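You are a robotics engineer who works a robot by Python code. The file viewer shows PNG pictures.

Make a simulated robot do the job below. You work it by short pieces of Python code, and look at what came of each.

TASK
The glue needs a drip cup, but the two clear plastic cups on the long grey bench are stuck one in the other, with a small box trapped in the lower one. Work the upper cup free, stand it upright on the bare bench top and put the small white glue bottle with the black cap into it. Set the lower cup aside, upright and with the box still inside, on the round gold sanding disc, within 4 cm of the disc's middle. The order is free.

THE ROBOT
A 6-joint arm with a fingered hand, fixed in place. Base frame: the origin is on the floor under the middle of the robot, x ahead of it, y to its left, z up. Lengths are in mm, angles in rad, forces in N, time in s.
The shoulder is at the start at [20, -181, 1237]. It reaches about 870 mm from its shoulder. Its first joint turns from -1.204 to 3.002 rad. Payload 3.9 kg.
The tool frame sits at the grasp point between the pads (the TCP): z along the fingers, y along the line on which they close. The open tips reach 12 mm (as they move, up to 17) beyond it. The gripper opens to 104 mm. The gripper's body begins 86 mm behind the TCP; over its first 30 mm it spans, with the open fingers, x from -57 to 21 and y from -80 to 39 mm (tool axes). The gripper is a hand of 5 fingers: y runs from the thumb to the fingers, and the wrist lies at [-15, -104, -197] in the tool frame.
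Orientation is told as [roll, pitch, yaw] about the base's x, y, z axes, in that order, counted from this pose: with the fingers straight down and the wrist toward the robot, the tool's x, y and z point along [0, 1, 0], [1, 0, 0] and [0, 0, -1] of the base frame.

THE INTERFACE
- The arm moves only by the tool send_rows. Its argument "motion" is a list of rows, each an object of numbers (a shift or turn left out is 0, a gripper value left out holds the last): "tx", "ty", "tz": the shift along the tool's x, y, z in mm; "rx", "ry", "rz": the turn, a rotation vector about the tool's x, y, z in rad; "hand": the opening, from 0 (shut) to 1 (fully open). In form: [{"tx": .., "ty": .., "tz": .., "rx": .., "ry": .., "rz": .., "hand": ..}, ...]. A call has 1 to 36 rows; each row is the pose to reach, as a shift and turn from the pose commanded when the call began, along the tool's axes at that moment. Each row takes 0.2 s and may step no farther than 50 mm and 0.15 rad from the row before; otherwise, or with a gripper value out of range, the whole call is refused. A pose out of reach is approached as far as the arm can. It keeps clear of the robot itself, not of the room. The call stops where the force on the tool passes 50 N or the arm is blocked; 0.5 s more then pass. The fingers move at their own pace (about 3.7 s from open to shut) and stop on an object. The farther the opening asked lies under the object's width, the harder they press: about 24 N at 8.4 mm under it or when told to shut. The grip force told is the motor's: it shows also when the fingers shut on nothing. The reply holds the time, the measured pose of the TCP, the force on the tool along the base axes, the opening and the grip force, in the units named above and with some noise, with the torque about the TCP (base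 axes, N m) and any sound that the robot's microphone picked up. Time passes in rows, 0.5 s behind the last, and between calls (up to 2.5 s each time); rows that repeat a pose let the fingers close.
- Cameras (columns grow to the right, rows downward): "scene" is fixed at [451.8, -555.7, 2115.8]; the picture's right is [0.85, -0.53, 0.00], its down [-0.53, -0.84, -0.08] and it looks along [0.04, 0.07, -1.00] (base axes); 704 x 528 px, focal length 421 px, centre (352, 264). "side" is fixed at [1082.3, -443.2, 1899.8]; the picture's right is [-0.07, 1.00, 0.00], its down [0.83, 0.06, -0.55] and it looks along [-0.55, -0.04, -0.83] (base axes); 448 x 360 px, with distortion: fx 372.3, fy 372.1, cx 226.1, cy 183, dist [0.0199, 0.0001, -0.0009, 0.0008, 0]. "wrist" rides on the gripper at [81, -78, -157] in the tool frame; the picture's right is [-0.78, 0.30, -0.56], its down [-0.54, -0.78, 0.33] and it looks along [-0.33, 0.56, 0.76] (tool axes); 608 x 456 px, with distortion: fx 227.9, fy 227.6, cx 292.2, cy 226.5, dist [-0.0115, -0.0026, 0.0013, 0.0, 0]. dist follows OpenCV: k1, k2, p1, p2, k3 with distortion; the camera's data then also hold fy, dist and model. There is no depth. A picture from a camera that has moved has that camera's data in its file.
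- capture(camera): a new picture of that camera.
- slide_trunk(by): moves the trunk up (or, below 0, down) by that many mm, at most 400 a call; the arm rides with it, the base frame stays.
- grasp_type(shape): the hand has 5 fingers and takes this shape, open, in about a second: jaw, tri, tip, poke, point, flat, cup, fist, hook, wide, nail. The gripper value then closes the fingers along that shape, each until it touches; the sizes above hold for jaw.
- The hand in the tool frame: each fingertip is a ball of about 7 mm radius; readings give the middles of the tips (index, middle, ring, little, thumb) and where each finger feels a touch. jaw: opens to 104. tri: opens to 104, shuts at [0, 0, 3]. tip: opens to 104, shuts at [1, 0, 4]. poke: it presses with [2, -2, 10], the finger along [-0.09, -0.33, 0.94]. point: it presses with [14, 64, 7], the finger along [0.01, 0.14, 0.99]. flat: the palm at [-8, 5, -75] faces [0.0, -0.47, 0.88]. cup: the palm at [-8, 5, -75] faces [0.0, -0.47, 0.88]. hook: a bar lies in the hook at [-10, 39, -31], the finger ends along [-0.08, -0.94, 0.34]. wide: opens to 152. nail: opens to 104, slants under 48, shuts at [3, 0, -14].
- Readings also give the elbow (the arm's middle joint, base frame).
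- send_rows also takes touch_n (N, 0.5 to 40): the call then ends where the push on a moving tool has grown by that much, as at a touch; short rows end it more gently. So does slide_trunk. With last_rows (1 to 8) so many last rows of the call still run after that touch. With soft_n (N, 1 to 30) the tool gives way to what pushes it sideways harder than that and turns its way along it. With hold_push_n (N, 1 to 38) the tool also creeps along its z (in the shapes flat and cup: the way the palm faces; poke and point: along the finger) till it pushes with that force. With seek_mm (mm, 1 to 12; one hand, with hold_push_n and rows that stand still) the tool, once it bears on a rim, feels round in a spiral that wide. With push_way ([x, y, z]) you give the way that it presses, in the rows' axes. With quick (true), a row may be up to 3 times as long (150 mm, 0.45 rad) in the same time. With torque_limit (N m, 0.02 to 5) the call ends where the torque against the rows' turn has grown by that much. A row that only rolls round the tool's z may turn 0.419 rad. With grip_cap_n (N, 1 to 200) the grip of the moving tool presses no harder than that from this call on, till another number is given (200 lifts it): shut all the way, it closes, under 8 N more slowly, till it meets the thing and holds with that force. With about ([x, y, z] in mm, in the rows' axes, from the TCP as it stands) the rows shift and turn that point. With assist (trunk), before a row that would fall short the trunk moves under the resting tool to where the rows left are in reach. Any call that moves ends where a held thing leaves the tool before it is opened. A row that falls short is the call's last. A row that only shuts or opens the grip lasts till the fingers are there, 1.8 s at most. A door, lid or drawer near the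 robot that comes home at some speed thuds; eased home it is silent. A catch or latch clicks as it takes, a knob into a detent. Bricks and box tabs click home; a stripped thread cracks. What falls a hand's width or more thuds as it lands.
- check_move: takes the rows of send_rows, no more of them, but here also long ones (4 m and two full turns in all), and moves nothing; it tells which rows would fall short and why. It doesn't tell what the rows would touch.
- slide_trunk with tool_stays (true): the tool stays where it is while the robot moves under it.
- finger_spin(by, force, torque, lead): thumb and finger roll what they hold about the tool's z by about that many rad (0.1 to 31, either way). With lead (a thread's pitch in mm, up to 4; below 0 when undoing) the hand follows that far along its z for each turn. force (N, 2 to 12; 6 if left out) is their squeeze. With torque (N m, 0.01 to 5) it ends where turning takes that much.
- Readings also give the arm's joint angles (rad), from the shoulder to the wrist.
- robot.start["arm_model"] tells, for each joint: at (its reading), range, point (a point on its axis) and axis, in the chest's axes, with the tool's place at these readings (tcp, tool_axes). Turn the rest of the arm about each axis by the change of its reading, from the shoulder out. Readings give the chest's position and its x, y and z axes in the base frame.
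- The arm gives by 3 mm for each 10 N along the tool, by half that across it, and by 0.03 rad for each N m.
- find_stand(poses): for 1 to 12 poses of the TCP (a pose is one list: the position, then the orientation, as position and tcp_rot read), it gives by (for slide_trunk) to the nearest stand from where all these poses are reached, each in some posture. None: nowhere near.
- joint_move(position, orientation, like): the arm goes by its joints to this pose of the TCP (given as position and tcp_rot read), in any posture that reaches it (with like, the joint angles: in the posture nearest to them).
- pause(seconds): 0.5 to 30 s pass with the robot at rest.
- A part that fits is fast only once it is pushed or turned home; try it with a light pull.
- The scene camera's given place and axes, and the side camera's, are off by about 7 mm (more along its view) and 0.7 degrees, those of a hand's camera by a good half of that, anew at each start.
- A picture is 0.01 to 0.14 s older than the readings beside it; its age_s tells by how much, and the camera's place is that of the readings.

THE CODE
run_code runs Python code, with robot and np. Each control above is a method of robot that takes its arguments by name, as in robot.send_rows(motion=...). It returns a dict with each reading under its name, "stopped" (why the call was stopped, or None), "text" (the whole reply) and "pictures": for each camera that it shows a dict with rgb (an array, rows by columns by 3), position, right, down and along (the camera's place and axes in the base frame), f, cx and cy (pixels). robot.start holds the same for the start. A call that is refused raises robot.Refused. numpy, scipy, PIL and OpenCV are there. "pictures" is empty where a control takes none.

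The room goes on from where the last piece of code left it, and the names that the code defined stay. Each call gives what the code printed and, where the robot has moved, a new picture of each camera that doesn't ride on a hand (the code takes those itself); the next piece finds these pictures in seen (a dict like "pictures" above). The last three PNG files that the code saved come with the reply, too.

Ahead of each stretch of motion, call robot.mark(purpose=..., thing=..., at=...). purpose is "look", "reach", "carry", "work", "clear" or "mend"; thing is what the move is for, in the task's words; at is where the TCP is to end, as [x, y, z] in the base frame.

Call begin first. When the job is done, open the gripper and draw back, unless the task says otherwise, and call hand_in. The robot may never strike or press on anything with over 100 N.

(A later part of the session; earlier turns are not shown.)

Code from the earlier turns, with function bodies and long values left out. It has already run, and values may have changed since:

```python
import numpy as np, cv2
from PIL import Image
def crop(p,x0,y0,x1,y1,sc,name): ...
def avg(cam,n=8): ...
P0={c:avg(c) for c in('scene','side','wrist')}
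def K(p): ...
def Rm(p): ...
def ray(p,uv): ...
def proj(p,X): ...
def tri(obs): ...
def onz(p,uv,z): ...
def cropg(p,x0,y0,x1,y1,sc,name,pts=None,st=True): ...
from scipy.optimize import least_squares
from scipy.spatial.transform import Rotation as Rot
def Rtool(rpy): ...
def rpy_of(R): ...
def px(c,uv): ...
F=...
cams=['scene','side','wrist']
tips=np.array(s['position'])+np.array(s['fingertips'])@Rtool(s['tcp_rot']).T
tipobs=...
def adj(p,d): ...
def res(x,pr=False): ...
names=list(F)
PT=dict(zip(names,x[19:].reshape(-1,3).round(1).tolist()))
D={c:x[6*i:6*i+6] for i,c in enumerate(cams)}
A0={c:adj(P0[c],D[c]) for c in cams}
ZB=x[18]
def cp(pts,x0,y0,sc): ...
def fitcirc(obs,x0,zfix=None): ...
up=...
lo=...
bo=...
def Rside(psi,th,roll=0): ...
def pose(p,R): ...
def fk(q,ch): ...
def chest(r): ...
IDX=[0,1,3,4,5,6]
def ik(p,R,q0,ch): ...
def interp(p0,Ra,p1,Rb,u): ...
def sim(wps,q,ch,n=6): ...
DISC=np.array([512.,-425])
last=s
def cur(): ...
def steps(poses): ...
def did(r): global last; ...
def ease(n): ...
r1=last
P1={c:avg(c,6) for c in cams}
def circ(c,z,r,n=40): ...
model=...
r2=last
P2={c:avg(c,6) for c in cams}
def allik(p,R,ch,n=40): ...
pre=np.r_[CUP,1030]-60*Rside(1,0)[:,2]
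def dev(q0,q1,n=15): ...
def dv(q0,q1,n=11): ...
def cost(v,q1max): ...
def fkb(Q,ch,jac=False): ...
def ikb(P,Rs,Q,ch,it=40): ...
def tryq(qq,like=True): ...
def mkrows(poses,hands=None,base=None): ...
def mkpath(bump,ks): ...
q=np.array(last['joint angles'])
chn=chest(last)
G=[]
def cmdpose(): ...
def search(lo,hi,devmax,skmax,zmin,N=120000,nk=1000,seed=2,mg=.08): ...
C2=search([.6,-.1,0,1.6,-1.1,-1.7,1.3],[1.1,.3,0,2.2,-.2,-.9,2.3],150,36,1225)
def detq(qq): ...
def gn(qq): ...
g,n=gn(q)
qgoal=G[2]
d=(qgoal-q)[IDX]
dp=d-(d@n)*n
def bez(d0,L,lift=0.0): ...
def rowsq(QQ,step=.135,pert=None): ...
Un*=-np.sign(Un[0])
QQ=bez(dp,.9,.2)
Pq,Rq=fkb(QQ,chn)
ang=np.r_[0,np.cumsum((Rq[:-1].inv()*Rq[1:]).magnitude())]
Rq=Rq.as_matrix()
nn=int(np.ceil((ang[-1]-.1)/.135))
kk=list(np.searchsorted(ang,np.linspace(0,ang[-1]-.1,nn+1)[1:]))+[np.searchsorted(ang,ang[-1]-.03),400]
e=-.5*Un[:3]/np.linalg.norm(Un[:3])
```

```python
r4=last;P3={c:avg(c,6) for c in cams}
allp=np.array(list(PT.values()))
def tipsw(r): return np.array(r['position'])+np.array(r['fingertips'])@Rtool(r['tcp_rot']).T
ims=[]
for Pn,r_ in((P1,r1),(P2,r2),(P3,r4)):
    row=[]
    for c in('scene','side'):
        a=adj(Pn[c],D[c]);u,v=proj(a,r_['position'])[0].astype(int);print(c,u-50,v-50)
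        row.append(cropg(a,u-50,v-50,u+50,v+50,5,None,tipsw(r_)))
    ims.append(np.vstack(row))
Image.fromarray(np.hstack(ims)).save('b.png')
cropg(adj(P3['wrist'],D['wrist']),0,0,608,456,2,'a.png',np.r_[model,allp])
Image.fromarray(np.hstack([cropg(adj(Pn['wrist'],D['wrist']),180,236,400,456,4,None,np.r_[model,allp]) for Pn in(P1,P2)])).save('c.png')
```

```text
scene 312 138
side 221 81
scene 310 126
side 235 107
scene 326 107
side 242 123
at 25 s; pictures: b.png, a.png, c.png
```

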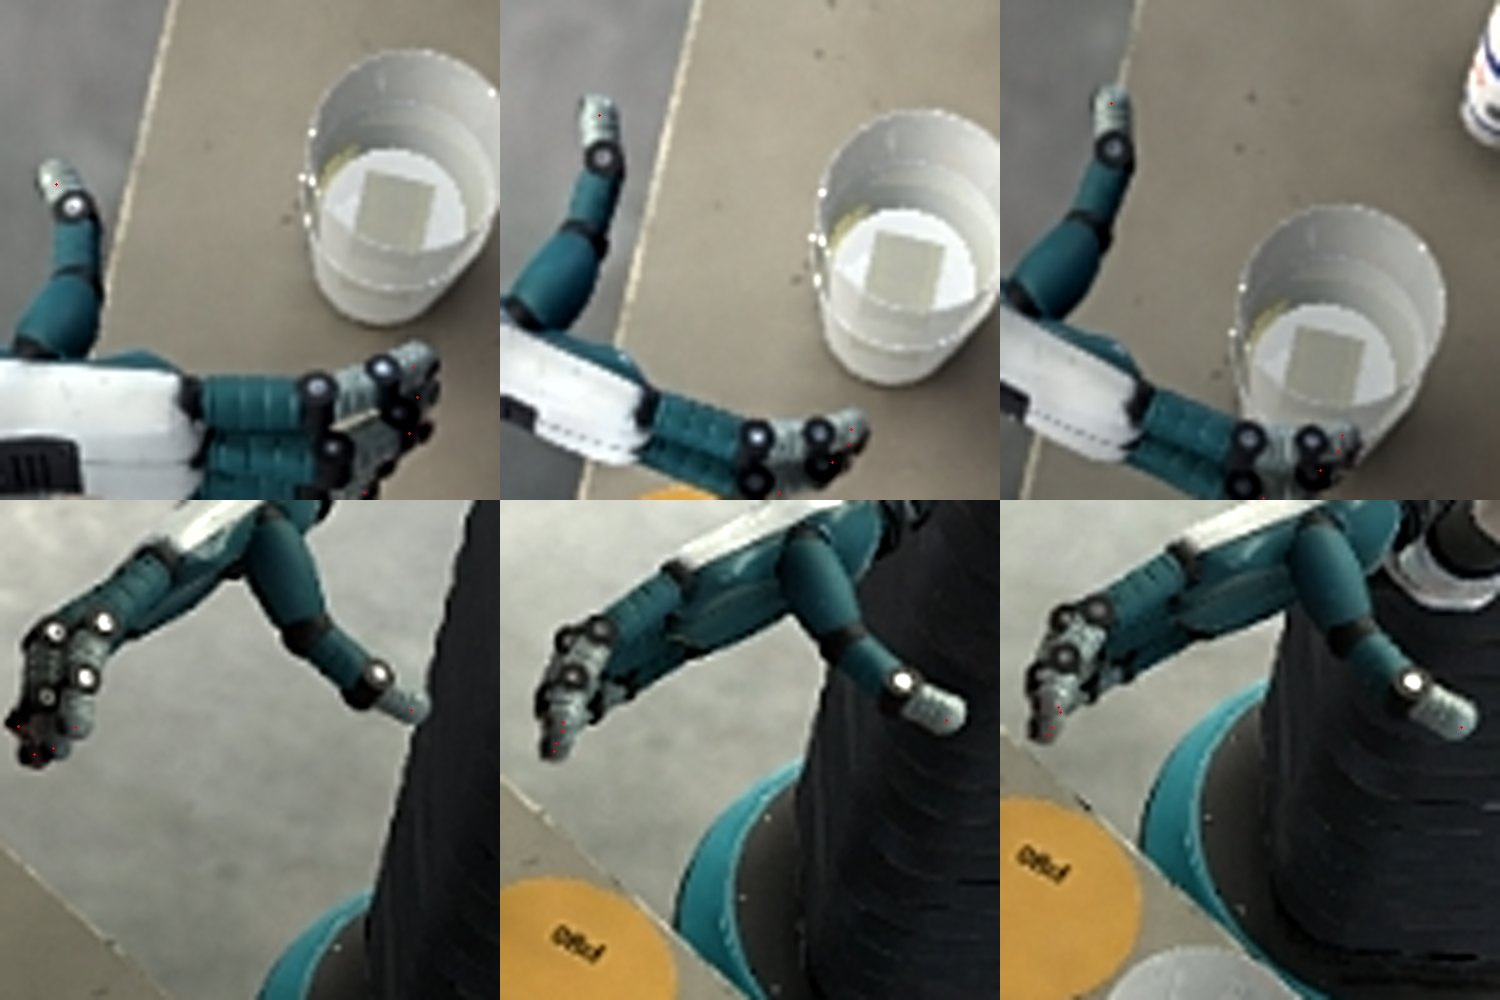

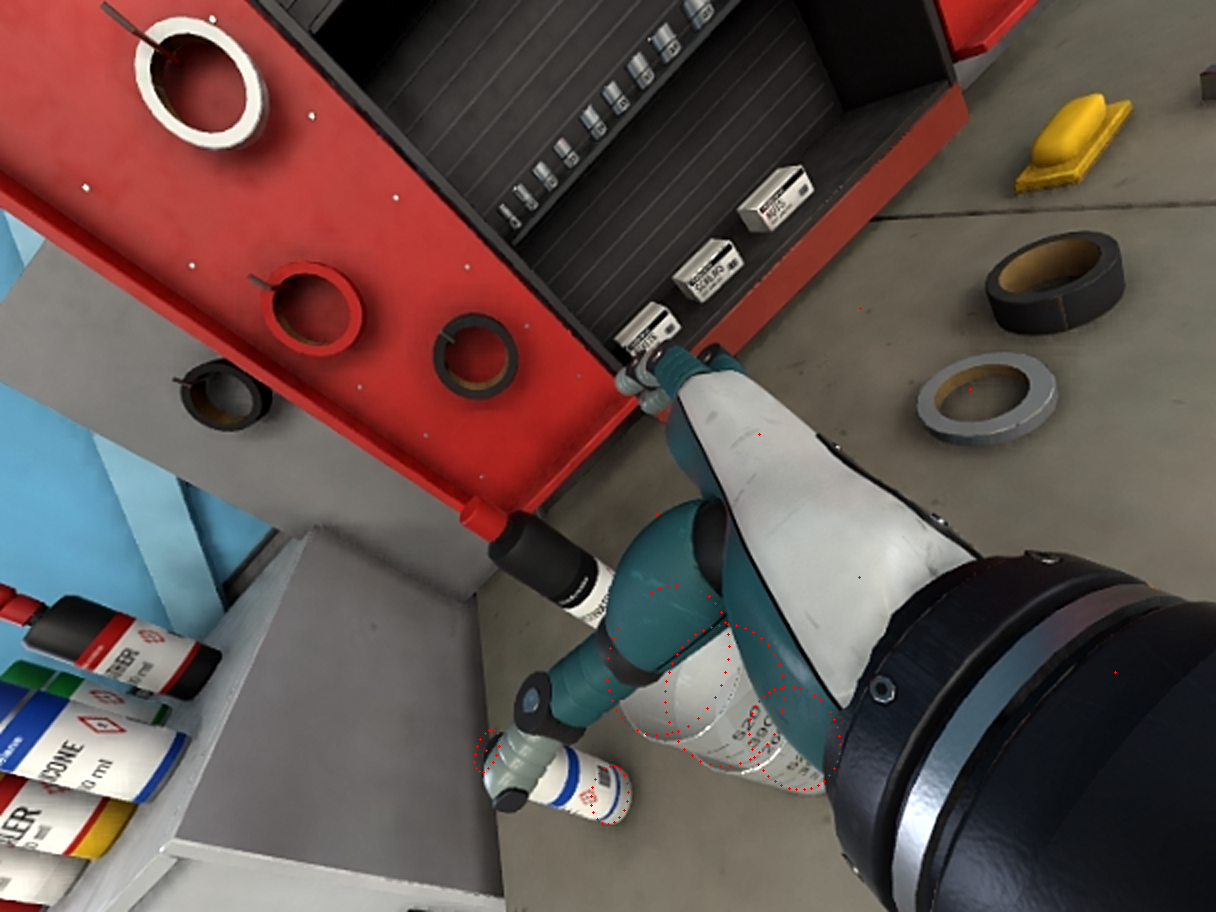

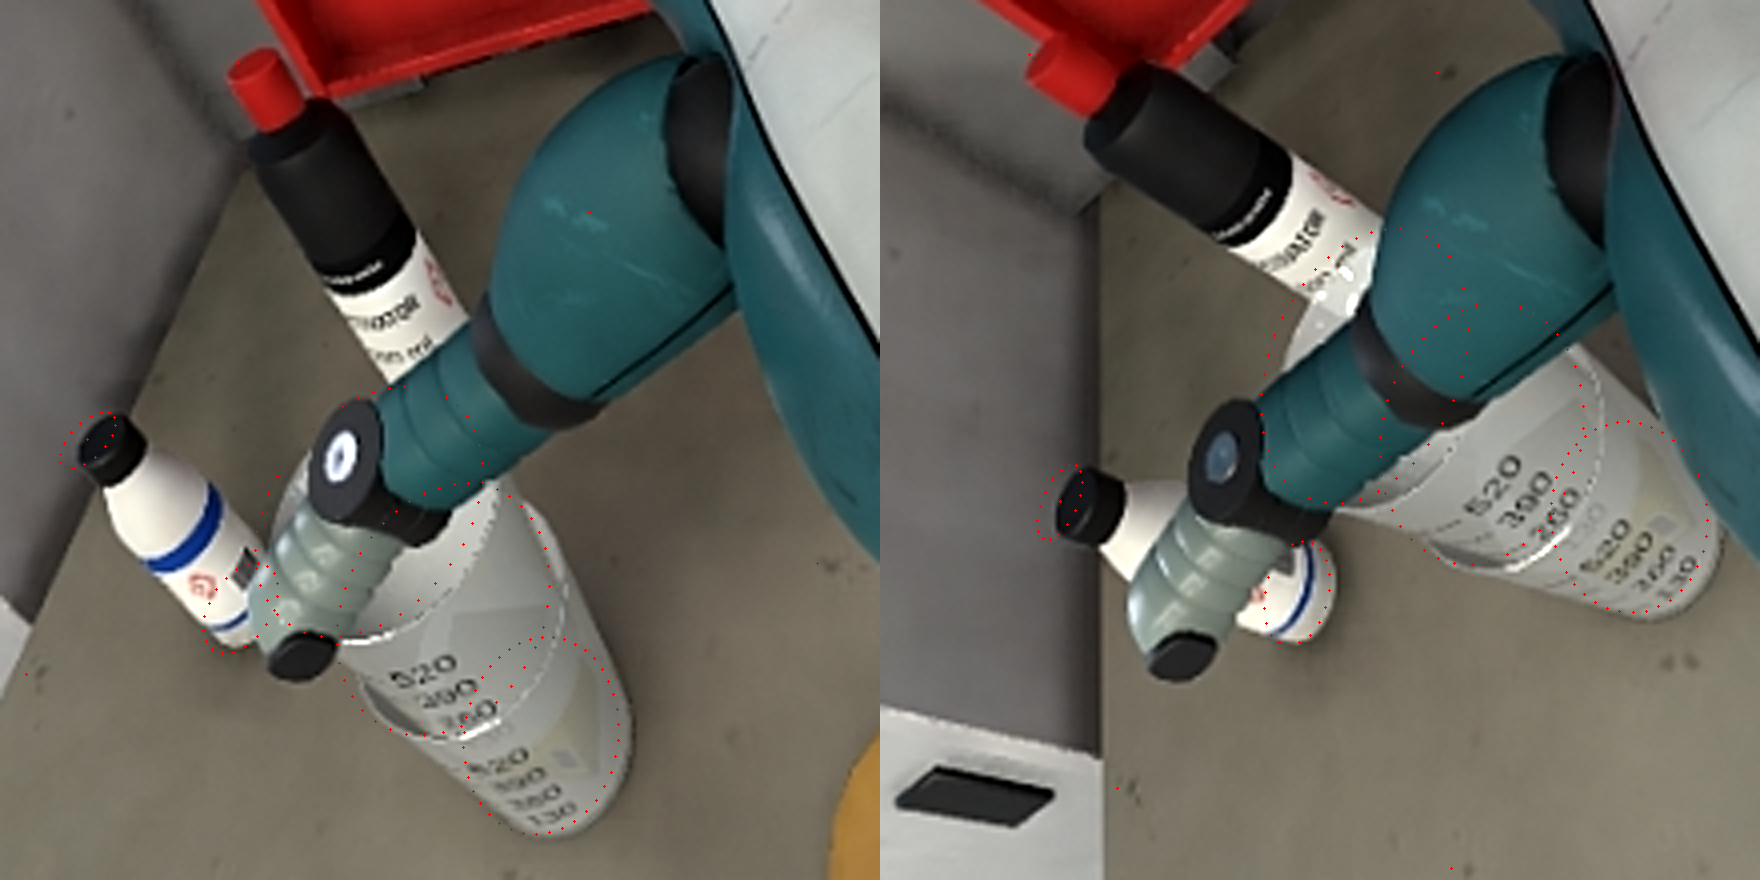

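```python
OB=[];KN=[]
for n_ in names:
    for i,c in enumerate(cams):
        if F[n_][i]: OB.append((c,P0[c],n_,px(c,F[n_][i])))
def add(c,p,d,x0,y0,sc):
    for n_,uv in d.items(): OB.append((c,p,n_,cp([uv],x0,y0,sc)[0]))
add('wrist',P1['wrist'],{'glue':(102,440),'red':(255,66)},180,236,4)
add('wrist',P2['wrist'],{'glue':(194,503),'red':(166,54),'C':(567,72),'H':(253,791)},180,236,4)
add('wrist',P2['wrist'],{'tape':(954,405)},0,0,2)
add('wrist',P3['wrist'],{'tape':(986,389),'red':(471,511),'I':(871,309)},0,0,2)
for c,d_ in tipobs.items():
    for j,uv in d_.items(): KN.append((c,P0[c],tips[j],px(c,uv),1 if c=='side' else 3))
for c,Pn,r_,x0,y0,d_ in(('scene',P1,r1,312,138,{4:(53,176),0:(419,358)}),('scene',P2,r2,310,126,{4:(96,111),0:(349,426)}),('scene',P3,r4,326,107,{4:(109,102),0:(343,438)}),('side',P1,r1,221,81,{4:(413,208)}),('side',P2,r2,235,107,{4:(448,216)}),('side',P3,r4,242,123,{4:(459,221)})):
    for j,uv in d_.items(): KN.append((c,Pn[c],tipsw(r_)[j],cp([uv],x0,y0,5)[0],.9))
def BA(pr=False):
    global D,ZB,PT,A0
    def res(x,pr=False):
        Dd={c:x[6*i:6*i+6] for i,c in enumerate(cams)};X=dict(zip(names,x[19:].reshape(-1,3)));r=[]
        for c in cams:
            k=.55 if c=='wrist' else 1;r+=list(Dd[c][:3]/np.array([4,4,8])/k)+list(Dd[c][3:]/.008/k)
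        cache={}
        def A(c,p):
            if id(p) not in cache: cache[id(p)]=adj(p,Dd[c])
            return cache[id(p)]
        for c,p,n_,uv in OB:
            e=proj(A(c,p),X[n_])[0]-uv;r+=list(e/(.5 if c=='wrist' else .4))
            if pr and np.abs(e).max()>.8: print(c,n_,e.round(2))
        for c,p,Xk,uv,sg in KN:
            e=proj(A(c,p),Xk)[0]-uv;r+=list(e/sg)
            if pr and np.abs(e).max()>1: print(c,'tip',e.round(2))
        r+=[(X[n_][2]-x[18])/.5 for n_ in names if F[n_][3]]
        return np.array(r)
    x0=np.r_[np.concatenate([D[c] for c in cams]),ZB,np.array([PT[n_] for n_ in names]).ravel()]
    so=least_squares(res,x0,x_scale=np.r_[[5,5,5,.01,.01,.01]*3,5*np.ones(len(x0)-18)],loss='soft_l1');x=so.x;res(x,pr)
    D={c:x[6*i:6*i+6] for i,c in enumerate(cams)};ZB=x[18];PT=dict(zip(names,x[19:].reshape(-1,3).round(1).tolist()));A0={c:adj(P0[c],D[c]) for c in cams}
    print({c:D[c].round(4).tolist() for c in cams},ZB,{k:PT[k] for k in('glue','red','grey','tape','p80')})
BA(True)
def re(o): return [(A0[c],l) for c,(p,l) in zip(cams,o)]
W1,W2=adj(P1['wrist'],D['wrist']),adj(P2['wrist'],D['wrist'])
print(fitcirc(re(up)+[(W1,cp([(350,640),(420,615),(480,545),(495,490),(275,505)],180,236,4)),(W2,cp([(480,513),(540,485),(572,440),(407,350)],180,236,4))],[700,-340,1100,50]))
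print(fitcirc(re(lo)+[(W1,cp([(385,725),(440,740),(500,722),(555,650),(566,590),(552,530)],180,236,4)),(W2,cp([(580,565),(630,571),(690,535),(722,450),(716,380)],180,236,4))],[700,-340,1050,50]))
print(fitcirc(re(bo)+[(W1,cp([(555,838),(600,810),(630,750),(520,830)],180,236,4)),(W2,cp([(770,619),(820,595),(843,545)],180,236,4))],[700,-340,930,40],ZB))
```

```text
wrist C [0.98 0.12]
wrist red [-0.73 -1.44]
wrist I [-0.27 -1.16]
side tip [-0.31 -1.15]
side tip [-0.21 -1.37]
wrist tip [ 0.54 -1.35]
wrist tip [ 0.16 -1.57]
wrist tip [ 1.77 -2.76]
scene tip [ 0.12 -1.64]
{'scene': [0.3763, 5.4731, 18.0992, -0.0067, 0.0127, -0.0054], 'side': [-3.0288, 8.4555, 1.2415, -0.0045, -0.0055, -0.0054], 'wrist': [6.3281, 0.4661, -1.3361, 0.0029, -0.0014, 0.0007]} 922.3966159800552 {'glue': [882.2, -250.0, 1090.2], 'red': [874.8, -422.0, 1217.8], 'grey': [682.4, -583.4, 1045.7], 'tape': [519.9, -675.3, 936.5], 'p80': [483.5, -409.5, 922.6]}
(array([ 694. , -338.7, 1115.1,   48.6]), np.float64(1.08))
(array([ 693.3, -338.4, 1042.2,   49.2]), np.float64(0.92))
(array([ 694. , -338.3,  922.4,   39.2]), np.float64(0.69))
at 25 s; pictures: none, as the robot has not moved
```

```python
CUP=np.array([694.,-338.5]);ZL=1042.2;ZU=1115.1
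robot.mark(purpose='reach',thing='lower clear plastic cup',at=[697,-338,1016])
did(robot.slide_trunk(by=-230))
r5=last;P4={c:avg(c,6) for c in cams}
model=np.r_[circ(CUP,ZU,48.8),circ(CUP,ZL,48.8),circ(CUP,ZB,39.3),circ(PT['glue'],PT['glue'][2],16,16),circ(PT['glue'],ZB,25,20)]
cropg(adj(P4['wrist'],D['wrist']),0,0,608,456,2,'a.png',model)
```

```text
clock: 28.4
position: [636.5, -337.4, 1043.7]
tcp_rot: [1.401, 0.001, -1.554]
wrist_force: [-0.2, -0.1, -0.5]
ft_torque: [0.01, -0.02, 0.03]
grip_width: 152.2
grip_force: 0.1
shape: wide
fingertips: [[5.5, 81.3, -14.5], [-11.3, 83.3, -13.3], [-27.8, 83.4, -17.6], [-46.1, 78.0, -38.1], [0.4, -84.1, -14.8]]
joint angles: [1.107, 0.01, 0.0, 2.028, -0.627, -1.452, 1.662]
elbow: [343.9, -184.9, 773.9]
trunk travel left (down, up): [-111.0, 346.0]
chest position: [53.9, -2.1, 995.6]
chest axes: [[0.9515, 0.0006, -0.3078], [0.0, 1.0, 0.002], [0.3078, -0.002, 0.9515]]
--
at 28 s; pictures: scene, side, a.png
```

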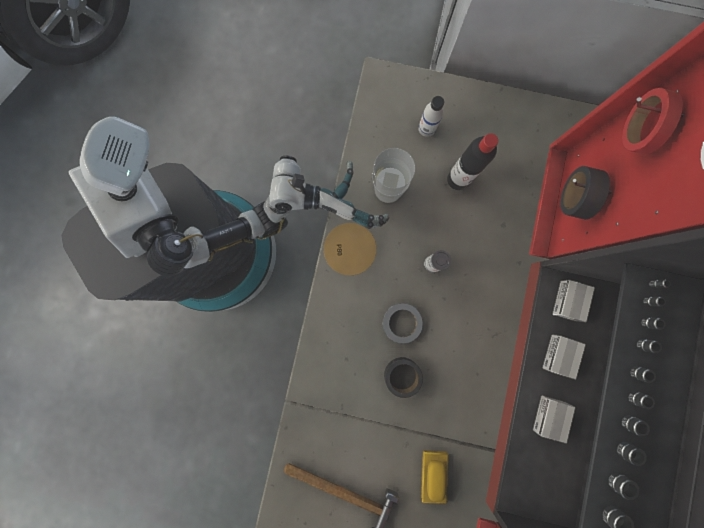

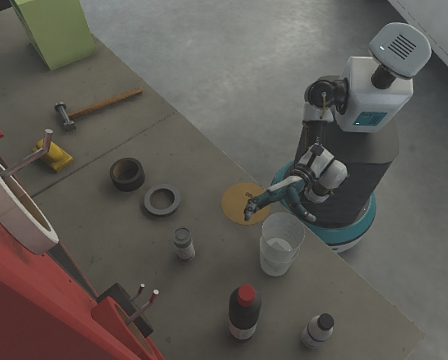

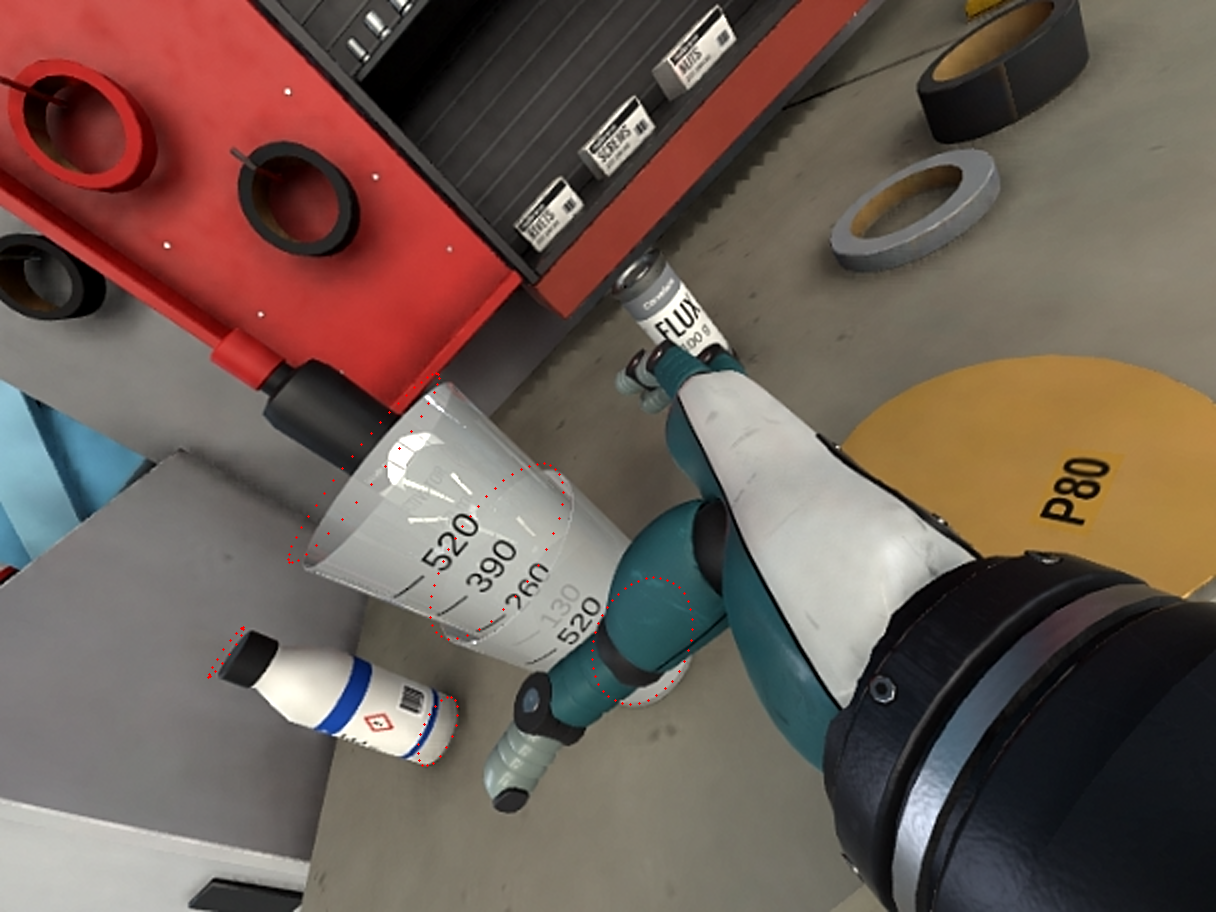

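```python
W4=adj(P4['wrist'],D['wrist']);allp=np.array(list(PT.values()))
cropg(W4,95,295,245,395,8,'a.png')
cropg(W4,95,115,375,395,5,'b.png',allp)
print({k:proj(W4,v)[0].round(1).tolist() for k,v in PT.items() if k in 'A B C D H I J p80'.split()})
```

```text
{'p80': [542.3, 242.1], 'A': [230.1, 474.3], 'B': [249.3, 458.6], 'C': [279.0, 210.5], 'D': [375.0, 218.0], 'H': [157.5, 440.3], 'I': [399.7, 83.1], 'J': [376.1, 143.8]}
at 28 s; pictures: a.png, b.png
```

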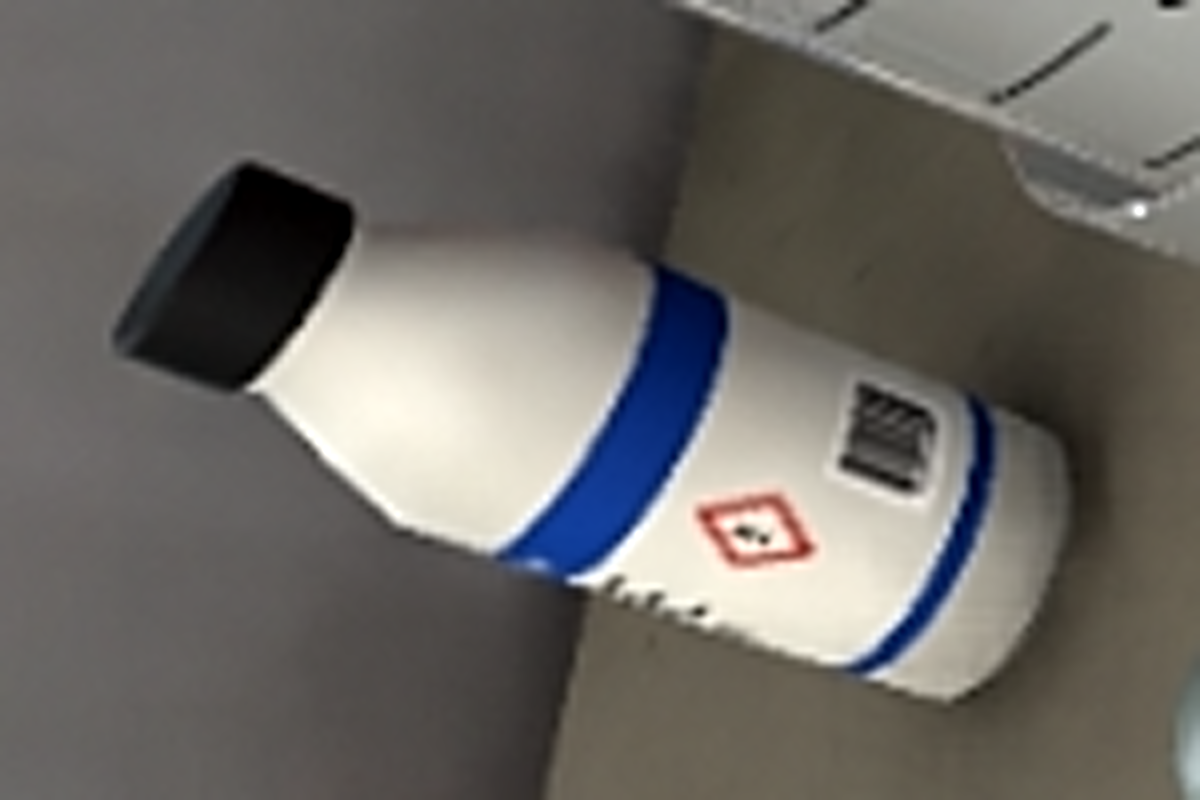

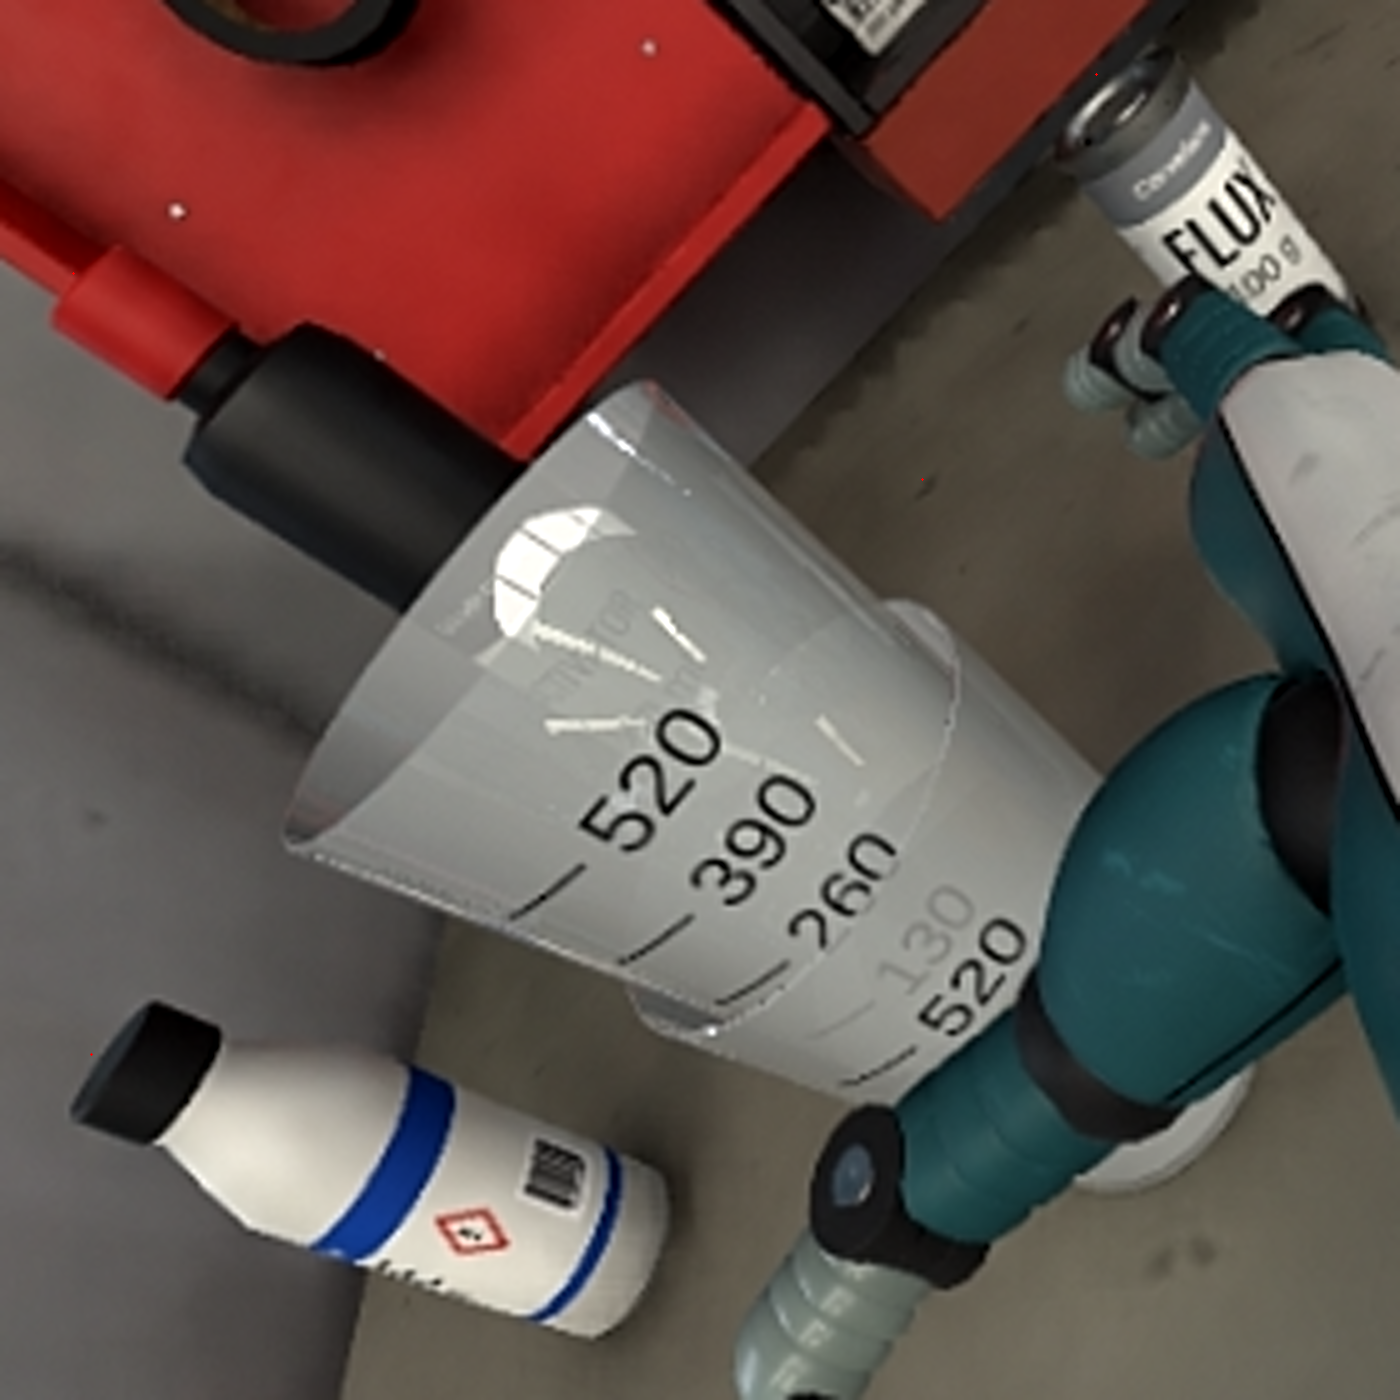

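```python
add('wrist',P4['wrist'],{'glue':(181,254)},95,295,8)
add('wrist',P4['wrist'],{'red':(86,283),'C':(927,488)},95,115,5)
add('wrist',P4['wrist'],{'H':(321,880)},0,0,2)
BA(True)
W1,W2,W4=[adj(p['wrist'],D['wrist']) for p in(P1,P2,P4)]
def fitc2(obs,x0,zfix=None):
    def f(x):
        z=x[2] if zfix is None else zfix;r=[]
        for p,l in obs:
            c=proj(p,circ(x,z,x[3],240));c2=np.roll(c,-1,0);d=c2-c
            for uv in l:
                t=np.clip(((uv-c)*d).sum(1)/(d*d).sum(1),0,1);e=uv-c-t[:,None]*d;k=np.argmin((e*e).sum(1));r.append((e[k,0]*d[k,1]-e[k,1]*d[k,0])/np.linalg.norm(d[k]))
        return r+[0 if zfix is None else x[2]-zfix]
    r=least_squares(f,x0,diff_step=1e-5);return r.x.round(1),np.std(r.fun).round(2)
print('up',fitc2(re(up)+[(W1,cp([(350,640),(420,615),(480,545),(495,490),(275,505)],180,236,4)),(W2,cp([(480,513),(540,485),(572,440),(407,350)],180,236,4)),(W4,cp([(286,838),(330,725),(405,610),(525,460),(600,398),(645,382),(350,812),(420,735)],95,115,5))],[694,-338,1110,49]))
print('lo',fitc2(re(lo)+[(W1,cp([(385,725),(440,740),(500,722),(555,650),(566,590),(552,530)],180,236,4)),(W2,cp([(580,565),(630,571),(690,535),(722,450),(716,380)],180,236,4)),(W4,cp([(633,995),(665,1030),(711,1031),(770,998),(948,720),(955,655),(905,602)],95,115,5))],[694,-338,1038,49]))
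bobs=re(bo)+[(W1,cp([(555,838),(600,810),(630,750),(520,830)],180,236,4)),(W2,cp([(770,619),(820,595),(843,545)],180,236,4)),(W4,cp([(1120,1192),(1190,1168),(1245,1100)],95,115,5))]
print('bo',fitc2(bobs,[694,-338,920,40],ZB),fitc2(bobs,[694,-338,920,40]))
GL=np.array(PT['glue'][:2])
def prof(p,uv,c):
    o,d=ray(p,uv);t=((c-o[:2])@d[:2])/(d[:2]@d[:2]);X=o+t*d;return round(np.linalg.norm(X[:2]-c),1),round(X[2],1)
print([prof(W4,uv,GL) for uv in cp([(114,345),(248,162),(235,392),(352,205),(395,522),(540,228),(505,556),(655,264),(945,700),(1050,430)],95,295,8)])
chn=chest(last);q=np.array(last['joint angles'])
wps=[('lo',np.r_[CUP,1012],Rside(1,10)),('disc',np.r_[DISC,1012],Rside(-10,10)),('up',np.r_[DISC,1160],Rside(-10,10)),('set',[700,-325,1020],Rside(3,10)),('preg',[780,-290,1100],Rside(23,25)),('glue',[881,-251,1076],Rside(23,30)),('lift',[850,-270,1215],Rside(20,30)),('over',[700,-325,1215],Rside(10,30)),('in',[700,-325,1080],Rside(10,30))]
sim(wps,q,chn)
print(robot.check_move(motion=mkrows([(a,b) for _,a,b in wps]))['text'])
```

```text
scene tape [-0.25  0.88]
wrist glue [ 1.29 -0.34]
wrist red [0.83 0.73]
wrist C [1.21 0.39]
wrist tape [-0.98  0.18]
wrist red [-0.48 -1.12]
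side tip [ 0.03 -1.18]
wrist tip [ 0.62 -1.37]
wrist tip [ 0.08 -1.68]
wrist tip [ 0.24 -1.04]
wrist tip [ 2.13 -5.09]
scene tip [1.2  0.72]
scene tip [-1.21  0.49]
scene tip [1.26 0.32]
scene tip [-0.11 -1.64]
{'scene': [-0.2212, 6.4332, 11.5276, -0.0062, 0.0117, -0.003], 'side': [-1.9778, 9.1195, -5.6577, -0.0031, -0.0034, -0.004], 'wrist': [6.6845, 0.251, -4.1484, 0.0047, 0.0006, 0.0029]} 917.2636625467371 {'glue': [885.2, -247.8, 1086.1], 'red': [878.0, -421.3, 1216.4], 'grey': [684.3, -585.1, 1042.2], 'tape': [519.8, -678.7, 933.1], 'p80': [483.2, -410.1, 917.4]}
up (array([ 695.9, -338.1, 1110.8,   49.3]), np.float64(0.65))
lo (array([ 694.7, -337.6, 1036.2,   49.3]), np.float64(0.5))
bo (array([ 695. , -337. ,  917.3,   39.9]), np.float64(0.48)) (array([ 695.7, -337.1,  914. ,   38.9]), np.float64(0.38))
[(np.float64(14.5), np.float64(1086.2)), (np.float64(15.9), np.float64(1085.2)), (np.float64(15.0), np.float64(1066.3)), (np.float64(15.8), np.float64(1066.9)), (np.float64(24.9), np.float64(1032.4)), (np.float64(23.6), np.float64(1036.6)), (np.float64(24.6), np.float64(1012.5)), (np.float64(25.4), np.float64(1014.2)), (np.float64(24.9), np.float64(919.0)), (np.float64(25.1), np.float64(920.5))]
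lo [ 1.08  0.04  1.83 -0.63 -1.28  1.8 ] err 0.0 min|q5| 1.28 elb [ 345. -191.  768.] wr [ 495. -238. 1031.]
disc [ 0.76  0.59  2.4  -0.4  -1.75  2.04] err 0.0 min|q5| 1.35 elb [ 239. -362.  748.] wr [ 336. -288. 1031.]
up [ 1.43  0.37  2.16 -0.49 -1.93  1.53] err 0.0 min|q5| 1.80 elb [ 384. -298.  875.] wr [ 336. -288. 1179.]
set [ 1.11  0.01  1.82 -0.62 -1.28  1.77] err 0.0 min|q5| 1.28 elb [ 351. -182.  774.] wr [ 498. -231. 1039.]
preg [ 1.56  0.07  1.41 -0.21 -1.45  1.42] err 0.0 min|q5| 1.32 elb [ 416. -202.  908.] wr [ 569. -266. 1170.]
glue [ 1.81 -0.02  0.71 -0.35 -1.09  1.54] err 0.0 min|q5| 1.09 elb [ 425. -172.  989.] wr [ 676. -225. 1162.]
lift [ 2.31 -0.    0.11 -0.4  -1.01  1.61] err 1.3 min|q5| 1.01 elb [ 382. -177. 1149.] wr [ 645. -233. 1299.]
over [ 2.51  0.04  0.03 -0.48 -1.45  1.59] err 77.4 min|q5| 1.05 elb [ 343. -193. 1203.] wr [ 580. -261. 1388.]
in [ 2.33  0.05  0.03 -0.48 -1.47  1.65] err 128.3 min|q5| 1.46 elb [ 379. -195. 1153.] wr [ 646. -264. 1289.]
would fall short: row 7 (row 7: the arm is stretched; short by 17.0 mm and 0.0 rad; another posture of the arm reaches the last pose; with assist the robot looks for a place from which the rows are in reach)
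fingertips at the last pose, as now bent (base frame): [[707.0, -407.0, 1089.0], [699.0, -410.0, 1074.0], [688.0, -413.0, 1061.0], [660.0, -412.0, 1056.0], [674.0, -245.0, 1084.0]]
at 28 s; pictures: scene, side
```

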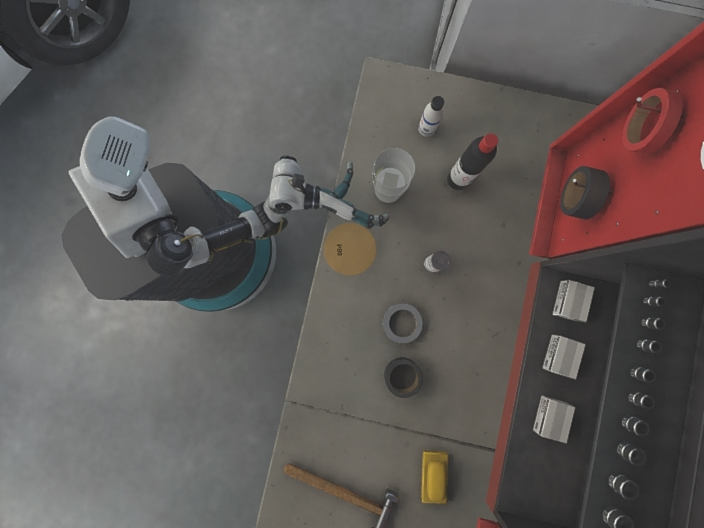

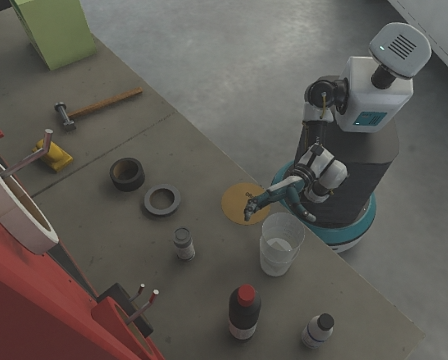

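```python
CUP=np.array([695.,-337.6]);ZL=1036.;ZU=1110.5
ob=[]
for c in cams:
    a=P0[c]['rgb'];m=((a[...,0]>a[...,2]*1.5)&(a[...,1]>a[...,2]*1.25)&(a[...,0]>90)).astype(np.uint8)
    n,l=cv2.connectedComponents(m);u,v=proj(A0[c],[520,-430,ZB])[0]
    mm=(l==l[int(v),int(u)]).astype(np.uint8);ct=max(cv2.findContours(mm,cv2.RETR_EXTERNAL,cv2.CHAIN_APPROX_NONE)[0],key=len)[:,0]
    ob.append((A0[c],[tuple(t) for t in ct[::3].astype(float)]))
fc=fitcirc(ob,[512,-424,ZB,70],ZB);print(fc);DISC=fc[0][:2]
E0=np.array(PT['corner'][:2]);EN=np.array([.7071,-.7071])
for psi in(-10,-20,-30):
    for z in(1012,1085,1150):
        qq,e=ik(np.r_[DISC,z],Rside(psi,6),q,chn);print(psi,z,qq.round(2),round(e,1),((fk(qq,chn)[2][3,:2]-E0)@EN).round())
def line(p1,R1,n,start=None):
    p0,Ra=start or cur();return [interp(p0,Ra,p1,R1,u) for u in ease(n)]
Rg=Rside(0,6);pgr=np.r_[CUP,1011]+3*Rside(0,0)[:,2]
robot.mark(purpose='reach',thing='lower clear plastic cup',at=pgr.tolist())
pth=line(pgr,Rg,7);print(steps(pth))
did(robot.send_rows(motion=mkrows(pth,hands=[1,1,.97,.93,.89,.85,.81])))
r6=last;W5=adj(avg('wrist',3),D['wrist'])
if last['stopped'] is None and np.linalg.norm(last['wrist_force'])<2.5:
    did(robot.send_rows(motion=[{'hand':.5}],grip_cap_n=10))
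model=np.r_[circ(CUP,ZU,49.3),circ(CUP,ZL,49.3),circ(CUP,ZB,39.5),circ(PT['glue'],PT['glue'][2],15,16),circ(PT['glue'],ZB,25,20)]
W6=adj(avg('wrist',3),D['wrist'])
cropg(W6,0,0,608,456,2,'a.png',model)
```

```text
(array([ 510.2, -424.2,  917.3,   72.6]), np.float64(1.12))
-10 1012 [ 0.69  0.61  0.    2.41 -0.43 -1.68  2.14] 0.0 -167.0
-10 1085 [ 1.04  0.5   0.    2.34 -0.42 -1.81  1.85] 0.0 -126.0
-10 1150 [ 1.33  0.4   0.    2.22 -0.47 -1.87  1.63] 0.0 -105.0
-20 1012 [ 0.82  0.32  0.    2.29 -0.77 -1.63  1.92] 0.0 -191.0
-20 1085 [ 1.12  0.28  0.    2.23 -0.76 -1.73  1.71] 0.0 -150.0
-20 1150 [ 1.36  0.24  0.    2.12 -0.79 -1.77  1.56] 0.0 -128.0
-30 1012 [ 0.89  0.18  0.    2.17 -1.03 -1.59  1.92] 0.0 -207.0
-30 1085 [ 1.15  0.16  0.    2.11 -1.03 -1.65  1.73] 0.0 -169.0
-30 1150 [ 1.37  0.14  0.    2.01 -1.04 -1.68  1.61] 0.0 -146.0
(np.float64(15.5), 0.015)
clock: 30.2
position: [699.4, -338.3, 1008.1]
tcp_rot: [1.464, 0.006, -1.572]
wrist_force: [0.0, -0.5, -0.7]
ft_torque: [-0.02, 0.04, -0.01]
grip_width: 125.4
grip_force: 0.1
shape: wide
fingertips: [[6.2, 68.4, -3.2], [-10.7, 69.0, -1.4], [-27.4, 68.6, -5.2], [-43.5, 65.9, -26.8], [0.1, -71.1, -4.3]]
joint angles: [1.056, 0.01, 0.0, 1.798, -0.698, -1.187, 1.888]
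elbow: [336.1, -183.6, 759.6]
joints allow a turn about the tool's z of: [1.396, -5.061]
trunk travel left (down, up): [-111.0, 346.0]
chest position: [55.8, -1.9, 994.4]
chest axes: [[0.9512, 0.0007, -0.3085], [0.0, 1.0, 0.0022], [0.3085, -0.0021, 0.9512]]
--
clock: 31.5
position: [699.2, -338.3, 1007.9]
tcp_rot: [1.463, 0.004, -1.57]
wrist_force: [-0.1, 0.4, 0.2]
mean force: [-0.1, 0.17, 0.14]
ft_torque: [0.06, 0.06, 0.01]
grip_width: 87.9
grip_force: 9.9
shape: wide
fingertips: [[6.1, 49.8, 4.0], [-10.3, 49.6, 3.9], [-26.5, 49.2, 0.0], [-43.0, 47.5, -14.0], [-0.3, -54.1, 2.5]]
touch: [[8.6, 44.4, -18.0], [-11.7, 42.8, 4.2], -, -, [1.9, -46.6, -15.3]]
joint angles: [1.056, 0.01, 0.0, 1.799, -0.696, -1.187, 1.888]
elbow: [336.1, -183.6, 759.6]
joints allow a turn about the tool's z of: [1.396, -5.061]
trunk travel left (down, up): [-111.0, 346.0]
chest position: [55.8, -1.8, 994.4]
chest axes: [[0.9512, 0.0007, -0.3085], [0.0, 1.0, 0.0021], [0.3085, -0.002, 0.9512]]
--
at 31 s; pictures: scene, side, a.png
```

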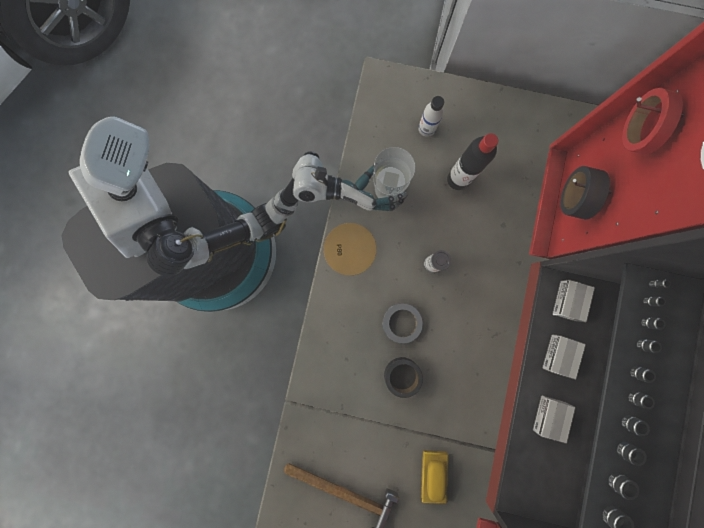

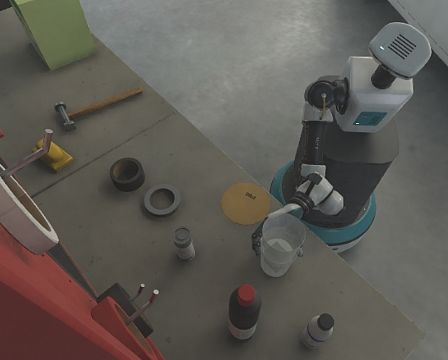

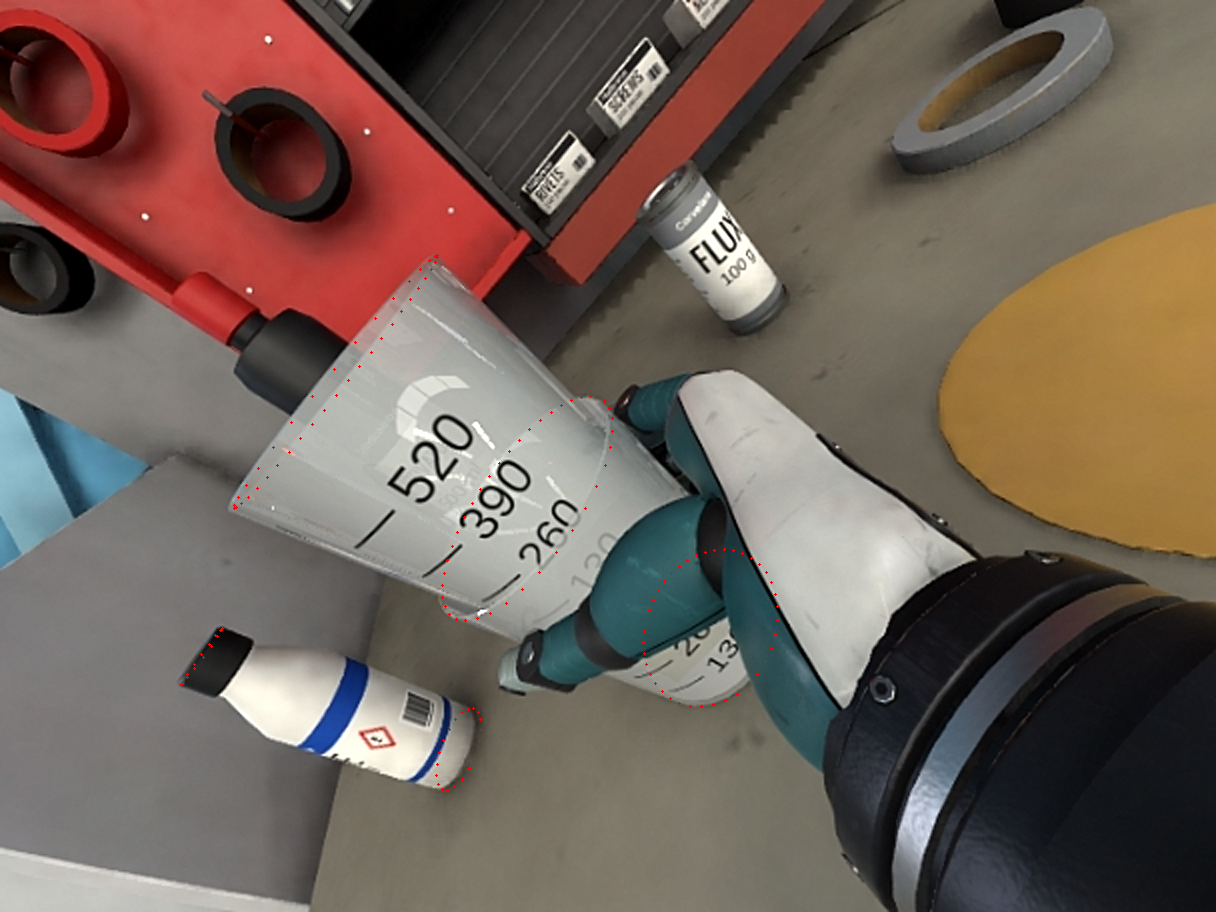

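```python
rg=last;pG,RG_=cur();cupT=RG_.T@(np.r_[CUP,ZB]-pG);print(cupT)
def Rz(deg): return Rot.from_euler('z',deg,degrees=True).as_matrix()
Rd=Rz(-22)@RG_;pd=np.r_[DISC,ZB+1.5]-Rd@cupT
robot.mark(purpose='carry',thing='lower clear plastic cup with the box',at=pd.tolist())
did(robot.send_rows(motion=mkrows(line(pG+[-4,-2,24],RG_,5))))
Wl=adj(avg('wrist',2),D['wrist'])
def cupmodel(base,R,stack=True):
    m=np.r_[circ([0,0],0,39.5),circ([0,0],119,49.3)]
    if stack:m=np.r_[m,circ([0,0],193.3,49.3)]
    return m@R.T+base
p,R=cur();cropg(Wl,0,0,608,456,2,'a.png',cupmodel(p+R@cupT,R@RG_.T))
if last['stopped'] is None and abs(last['grip_width']-rg['grip_width'])<2.5 and last['grip_force']>7:
    pth=line(pd+[0,0,14],Rd,14);pth=[(a+[0,0,8*np.sin(np.pi*u)],b) for (a,b),u in zip(pth,ease(14))];print(steps(pth))
    ck=robot.check_move(motion=mkrows(pth))['text'];print(ck)
    if ck.startswith('every'):
        did(robot.send_rows(motion=mkrows(pth)))
        Wl=adj(avg('wrist',2),D['wrist']);p,R=cur();cropg(Wl,0,0,608,456,2,'b.png',np.r_[cupmodel(p+R@cupT,R@RG_.T),circ(DISC,ZB,74)]);print(p+R@cupT)
```

```text
[-90.56413219  -0.34079434   5.57651209]
clock: 32.8
position: [694.7, -340.4, 1031.4]
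tcp_rot: [1.463, 0.004, -1.57]
wrist_force: [-0.1, 1.1, -0.9]
ft_torque: [0.0, -0.01, 0.0]
grip_width: 86.8
grip_force: 9.6
shape: wide
fingertips: [[6.1, 49.8, 4.0], [-10.3, 49.6, 3.9], [-26.7, 48.9, 0.3], [-43.0, 47.5, -14.0], [-0.5, -53.3, 3.0]]
touch: [[8.3, 44.5, -19.4], [-11.0, 43.4, 3.8], [-26.7, 42.4, 0.5], -, [1.9, -45.6, -15.6]]
joint angles: [1.11, 0.014, 0.0, 1.808, -0.679, -1.237, 1.843]
elbow: [344.4, -185.0, 774.3]
joints allow a turn about the tool's z of: [1.396, -1.396]
trunk travel left (down, up): [-111.0, 346.0]
chest position: [55.9, -1.9, 994.4]
chest axes: [[0.9512, 0.0007, -0.3086], [0.0, 1.0, 0.0022], [0.3086, -0.0021, 0.9512]]
--
(np.float64(22.3), 0.043)
every row is in reach
fingertips at the last pose, as now bent (base frame): [[500.0, -474.0, 1029.0], [499.0, -472.0, 1012.0], [494.0, -469.0, 997.0], [480.0, -463.0, 982.0], [537.0, -378.0, 1024.0]]
clock: 36.1
position: [513.7, -426.4, 1023.4]
tcp_rot: [1.464, 0.004, -1.953]
wrist_force: [0.4, -1.1, -0.9]
ft_torque: [0.03, 0.01, -0.01]
grip_width: 88.4
grip_force: 10.4
shape: wide
fingertips: [[5.2, 50.2, 3.9], [-10.3, 49.6, 3.9], [-28.1, 48.4, 0.0], [-43.0, 47.5, -14.0], [0.3, -54.0, 2.7]]
touch: [[7.0, 43.5, -17.9], [-11.2, 43.4, 3.9], [-26.9, 42.3, 0.2], -, [1.9, -45.4, -15.1]]
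joint angles: [0.906, 0.246, 0.0, 2.244, -0.838, -1.621, 1.859]
elbow: [296.1, -260.3, 733.9]
joints allow a turn about the tool's z of: [0.524, -0.873]
trunk travel left (down, up): [-111.0, 346.0]
chest position: [54.7, -3.3, 994.5]
chest axes: [[0.9514, 0.0008, -0.308], [0.0, 1.0, 0.0027], [0.308, -0.0026, 0.9514]]
--
[ 510.14999957 -424.21494691  932.75950846]
at 36 s; pictures: scene, side, a.png, b.png
```

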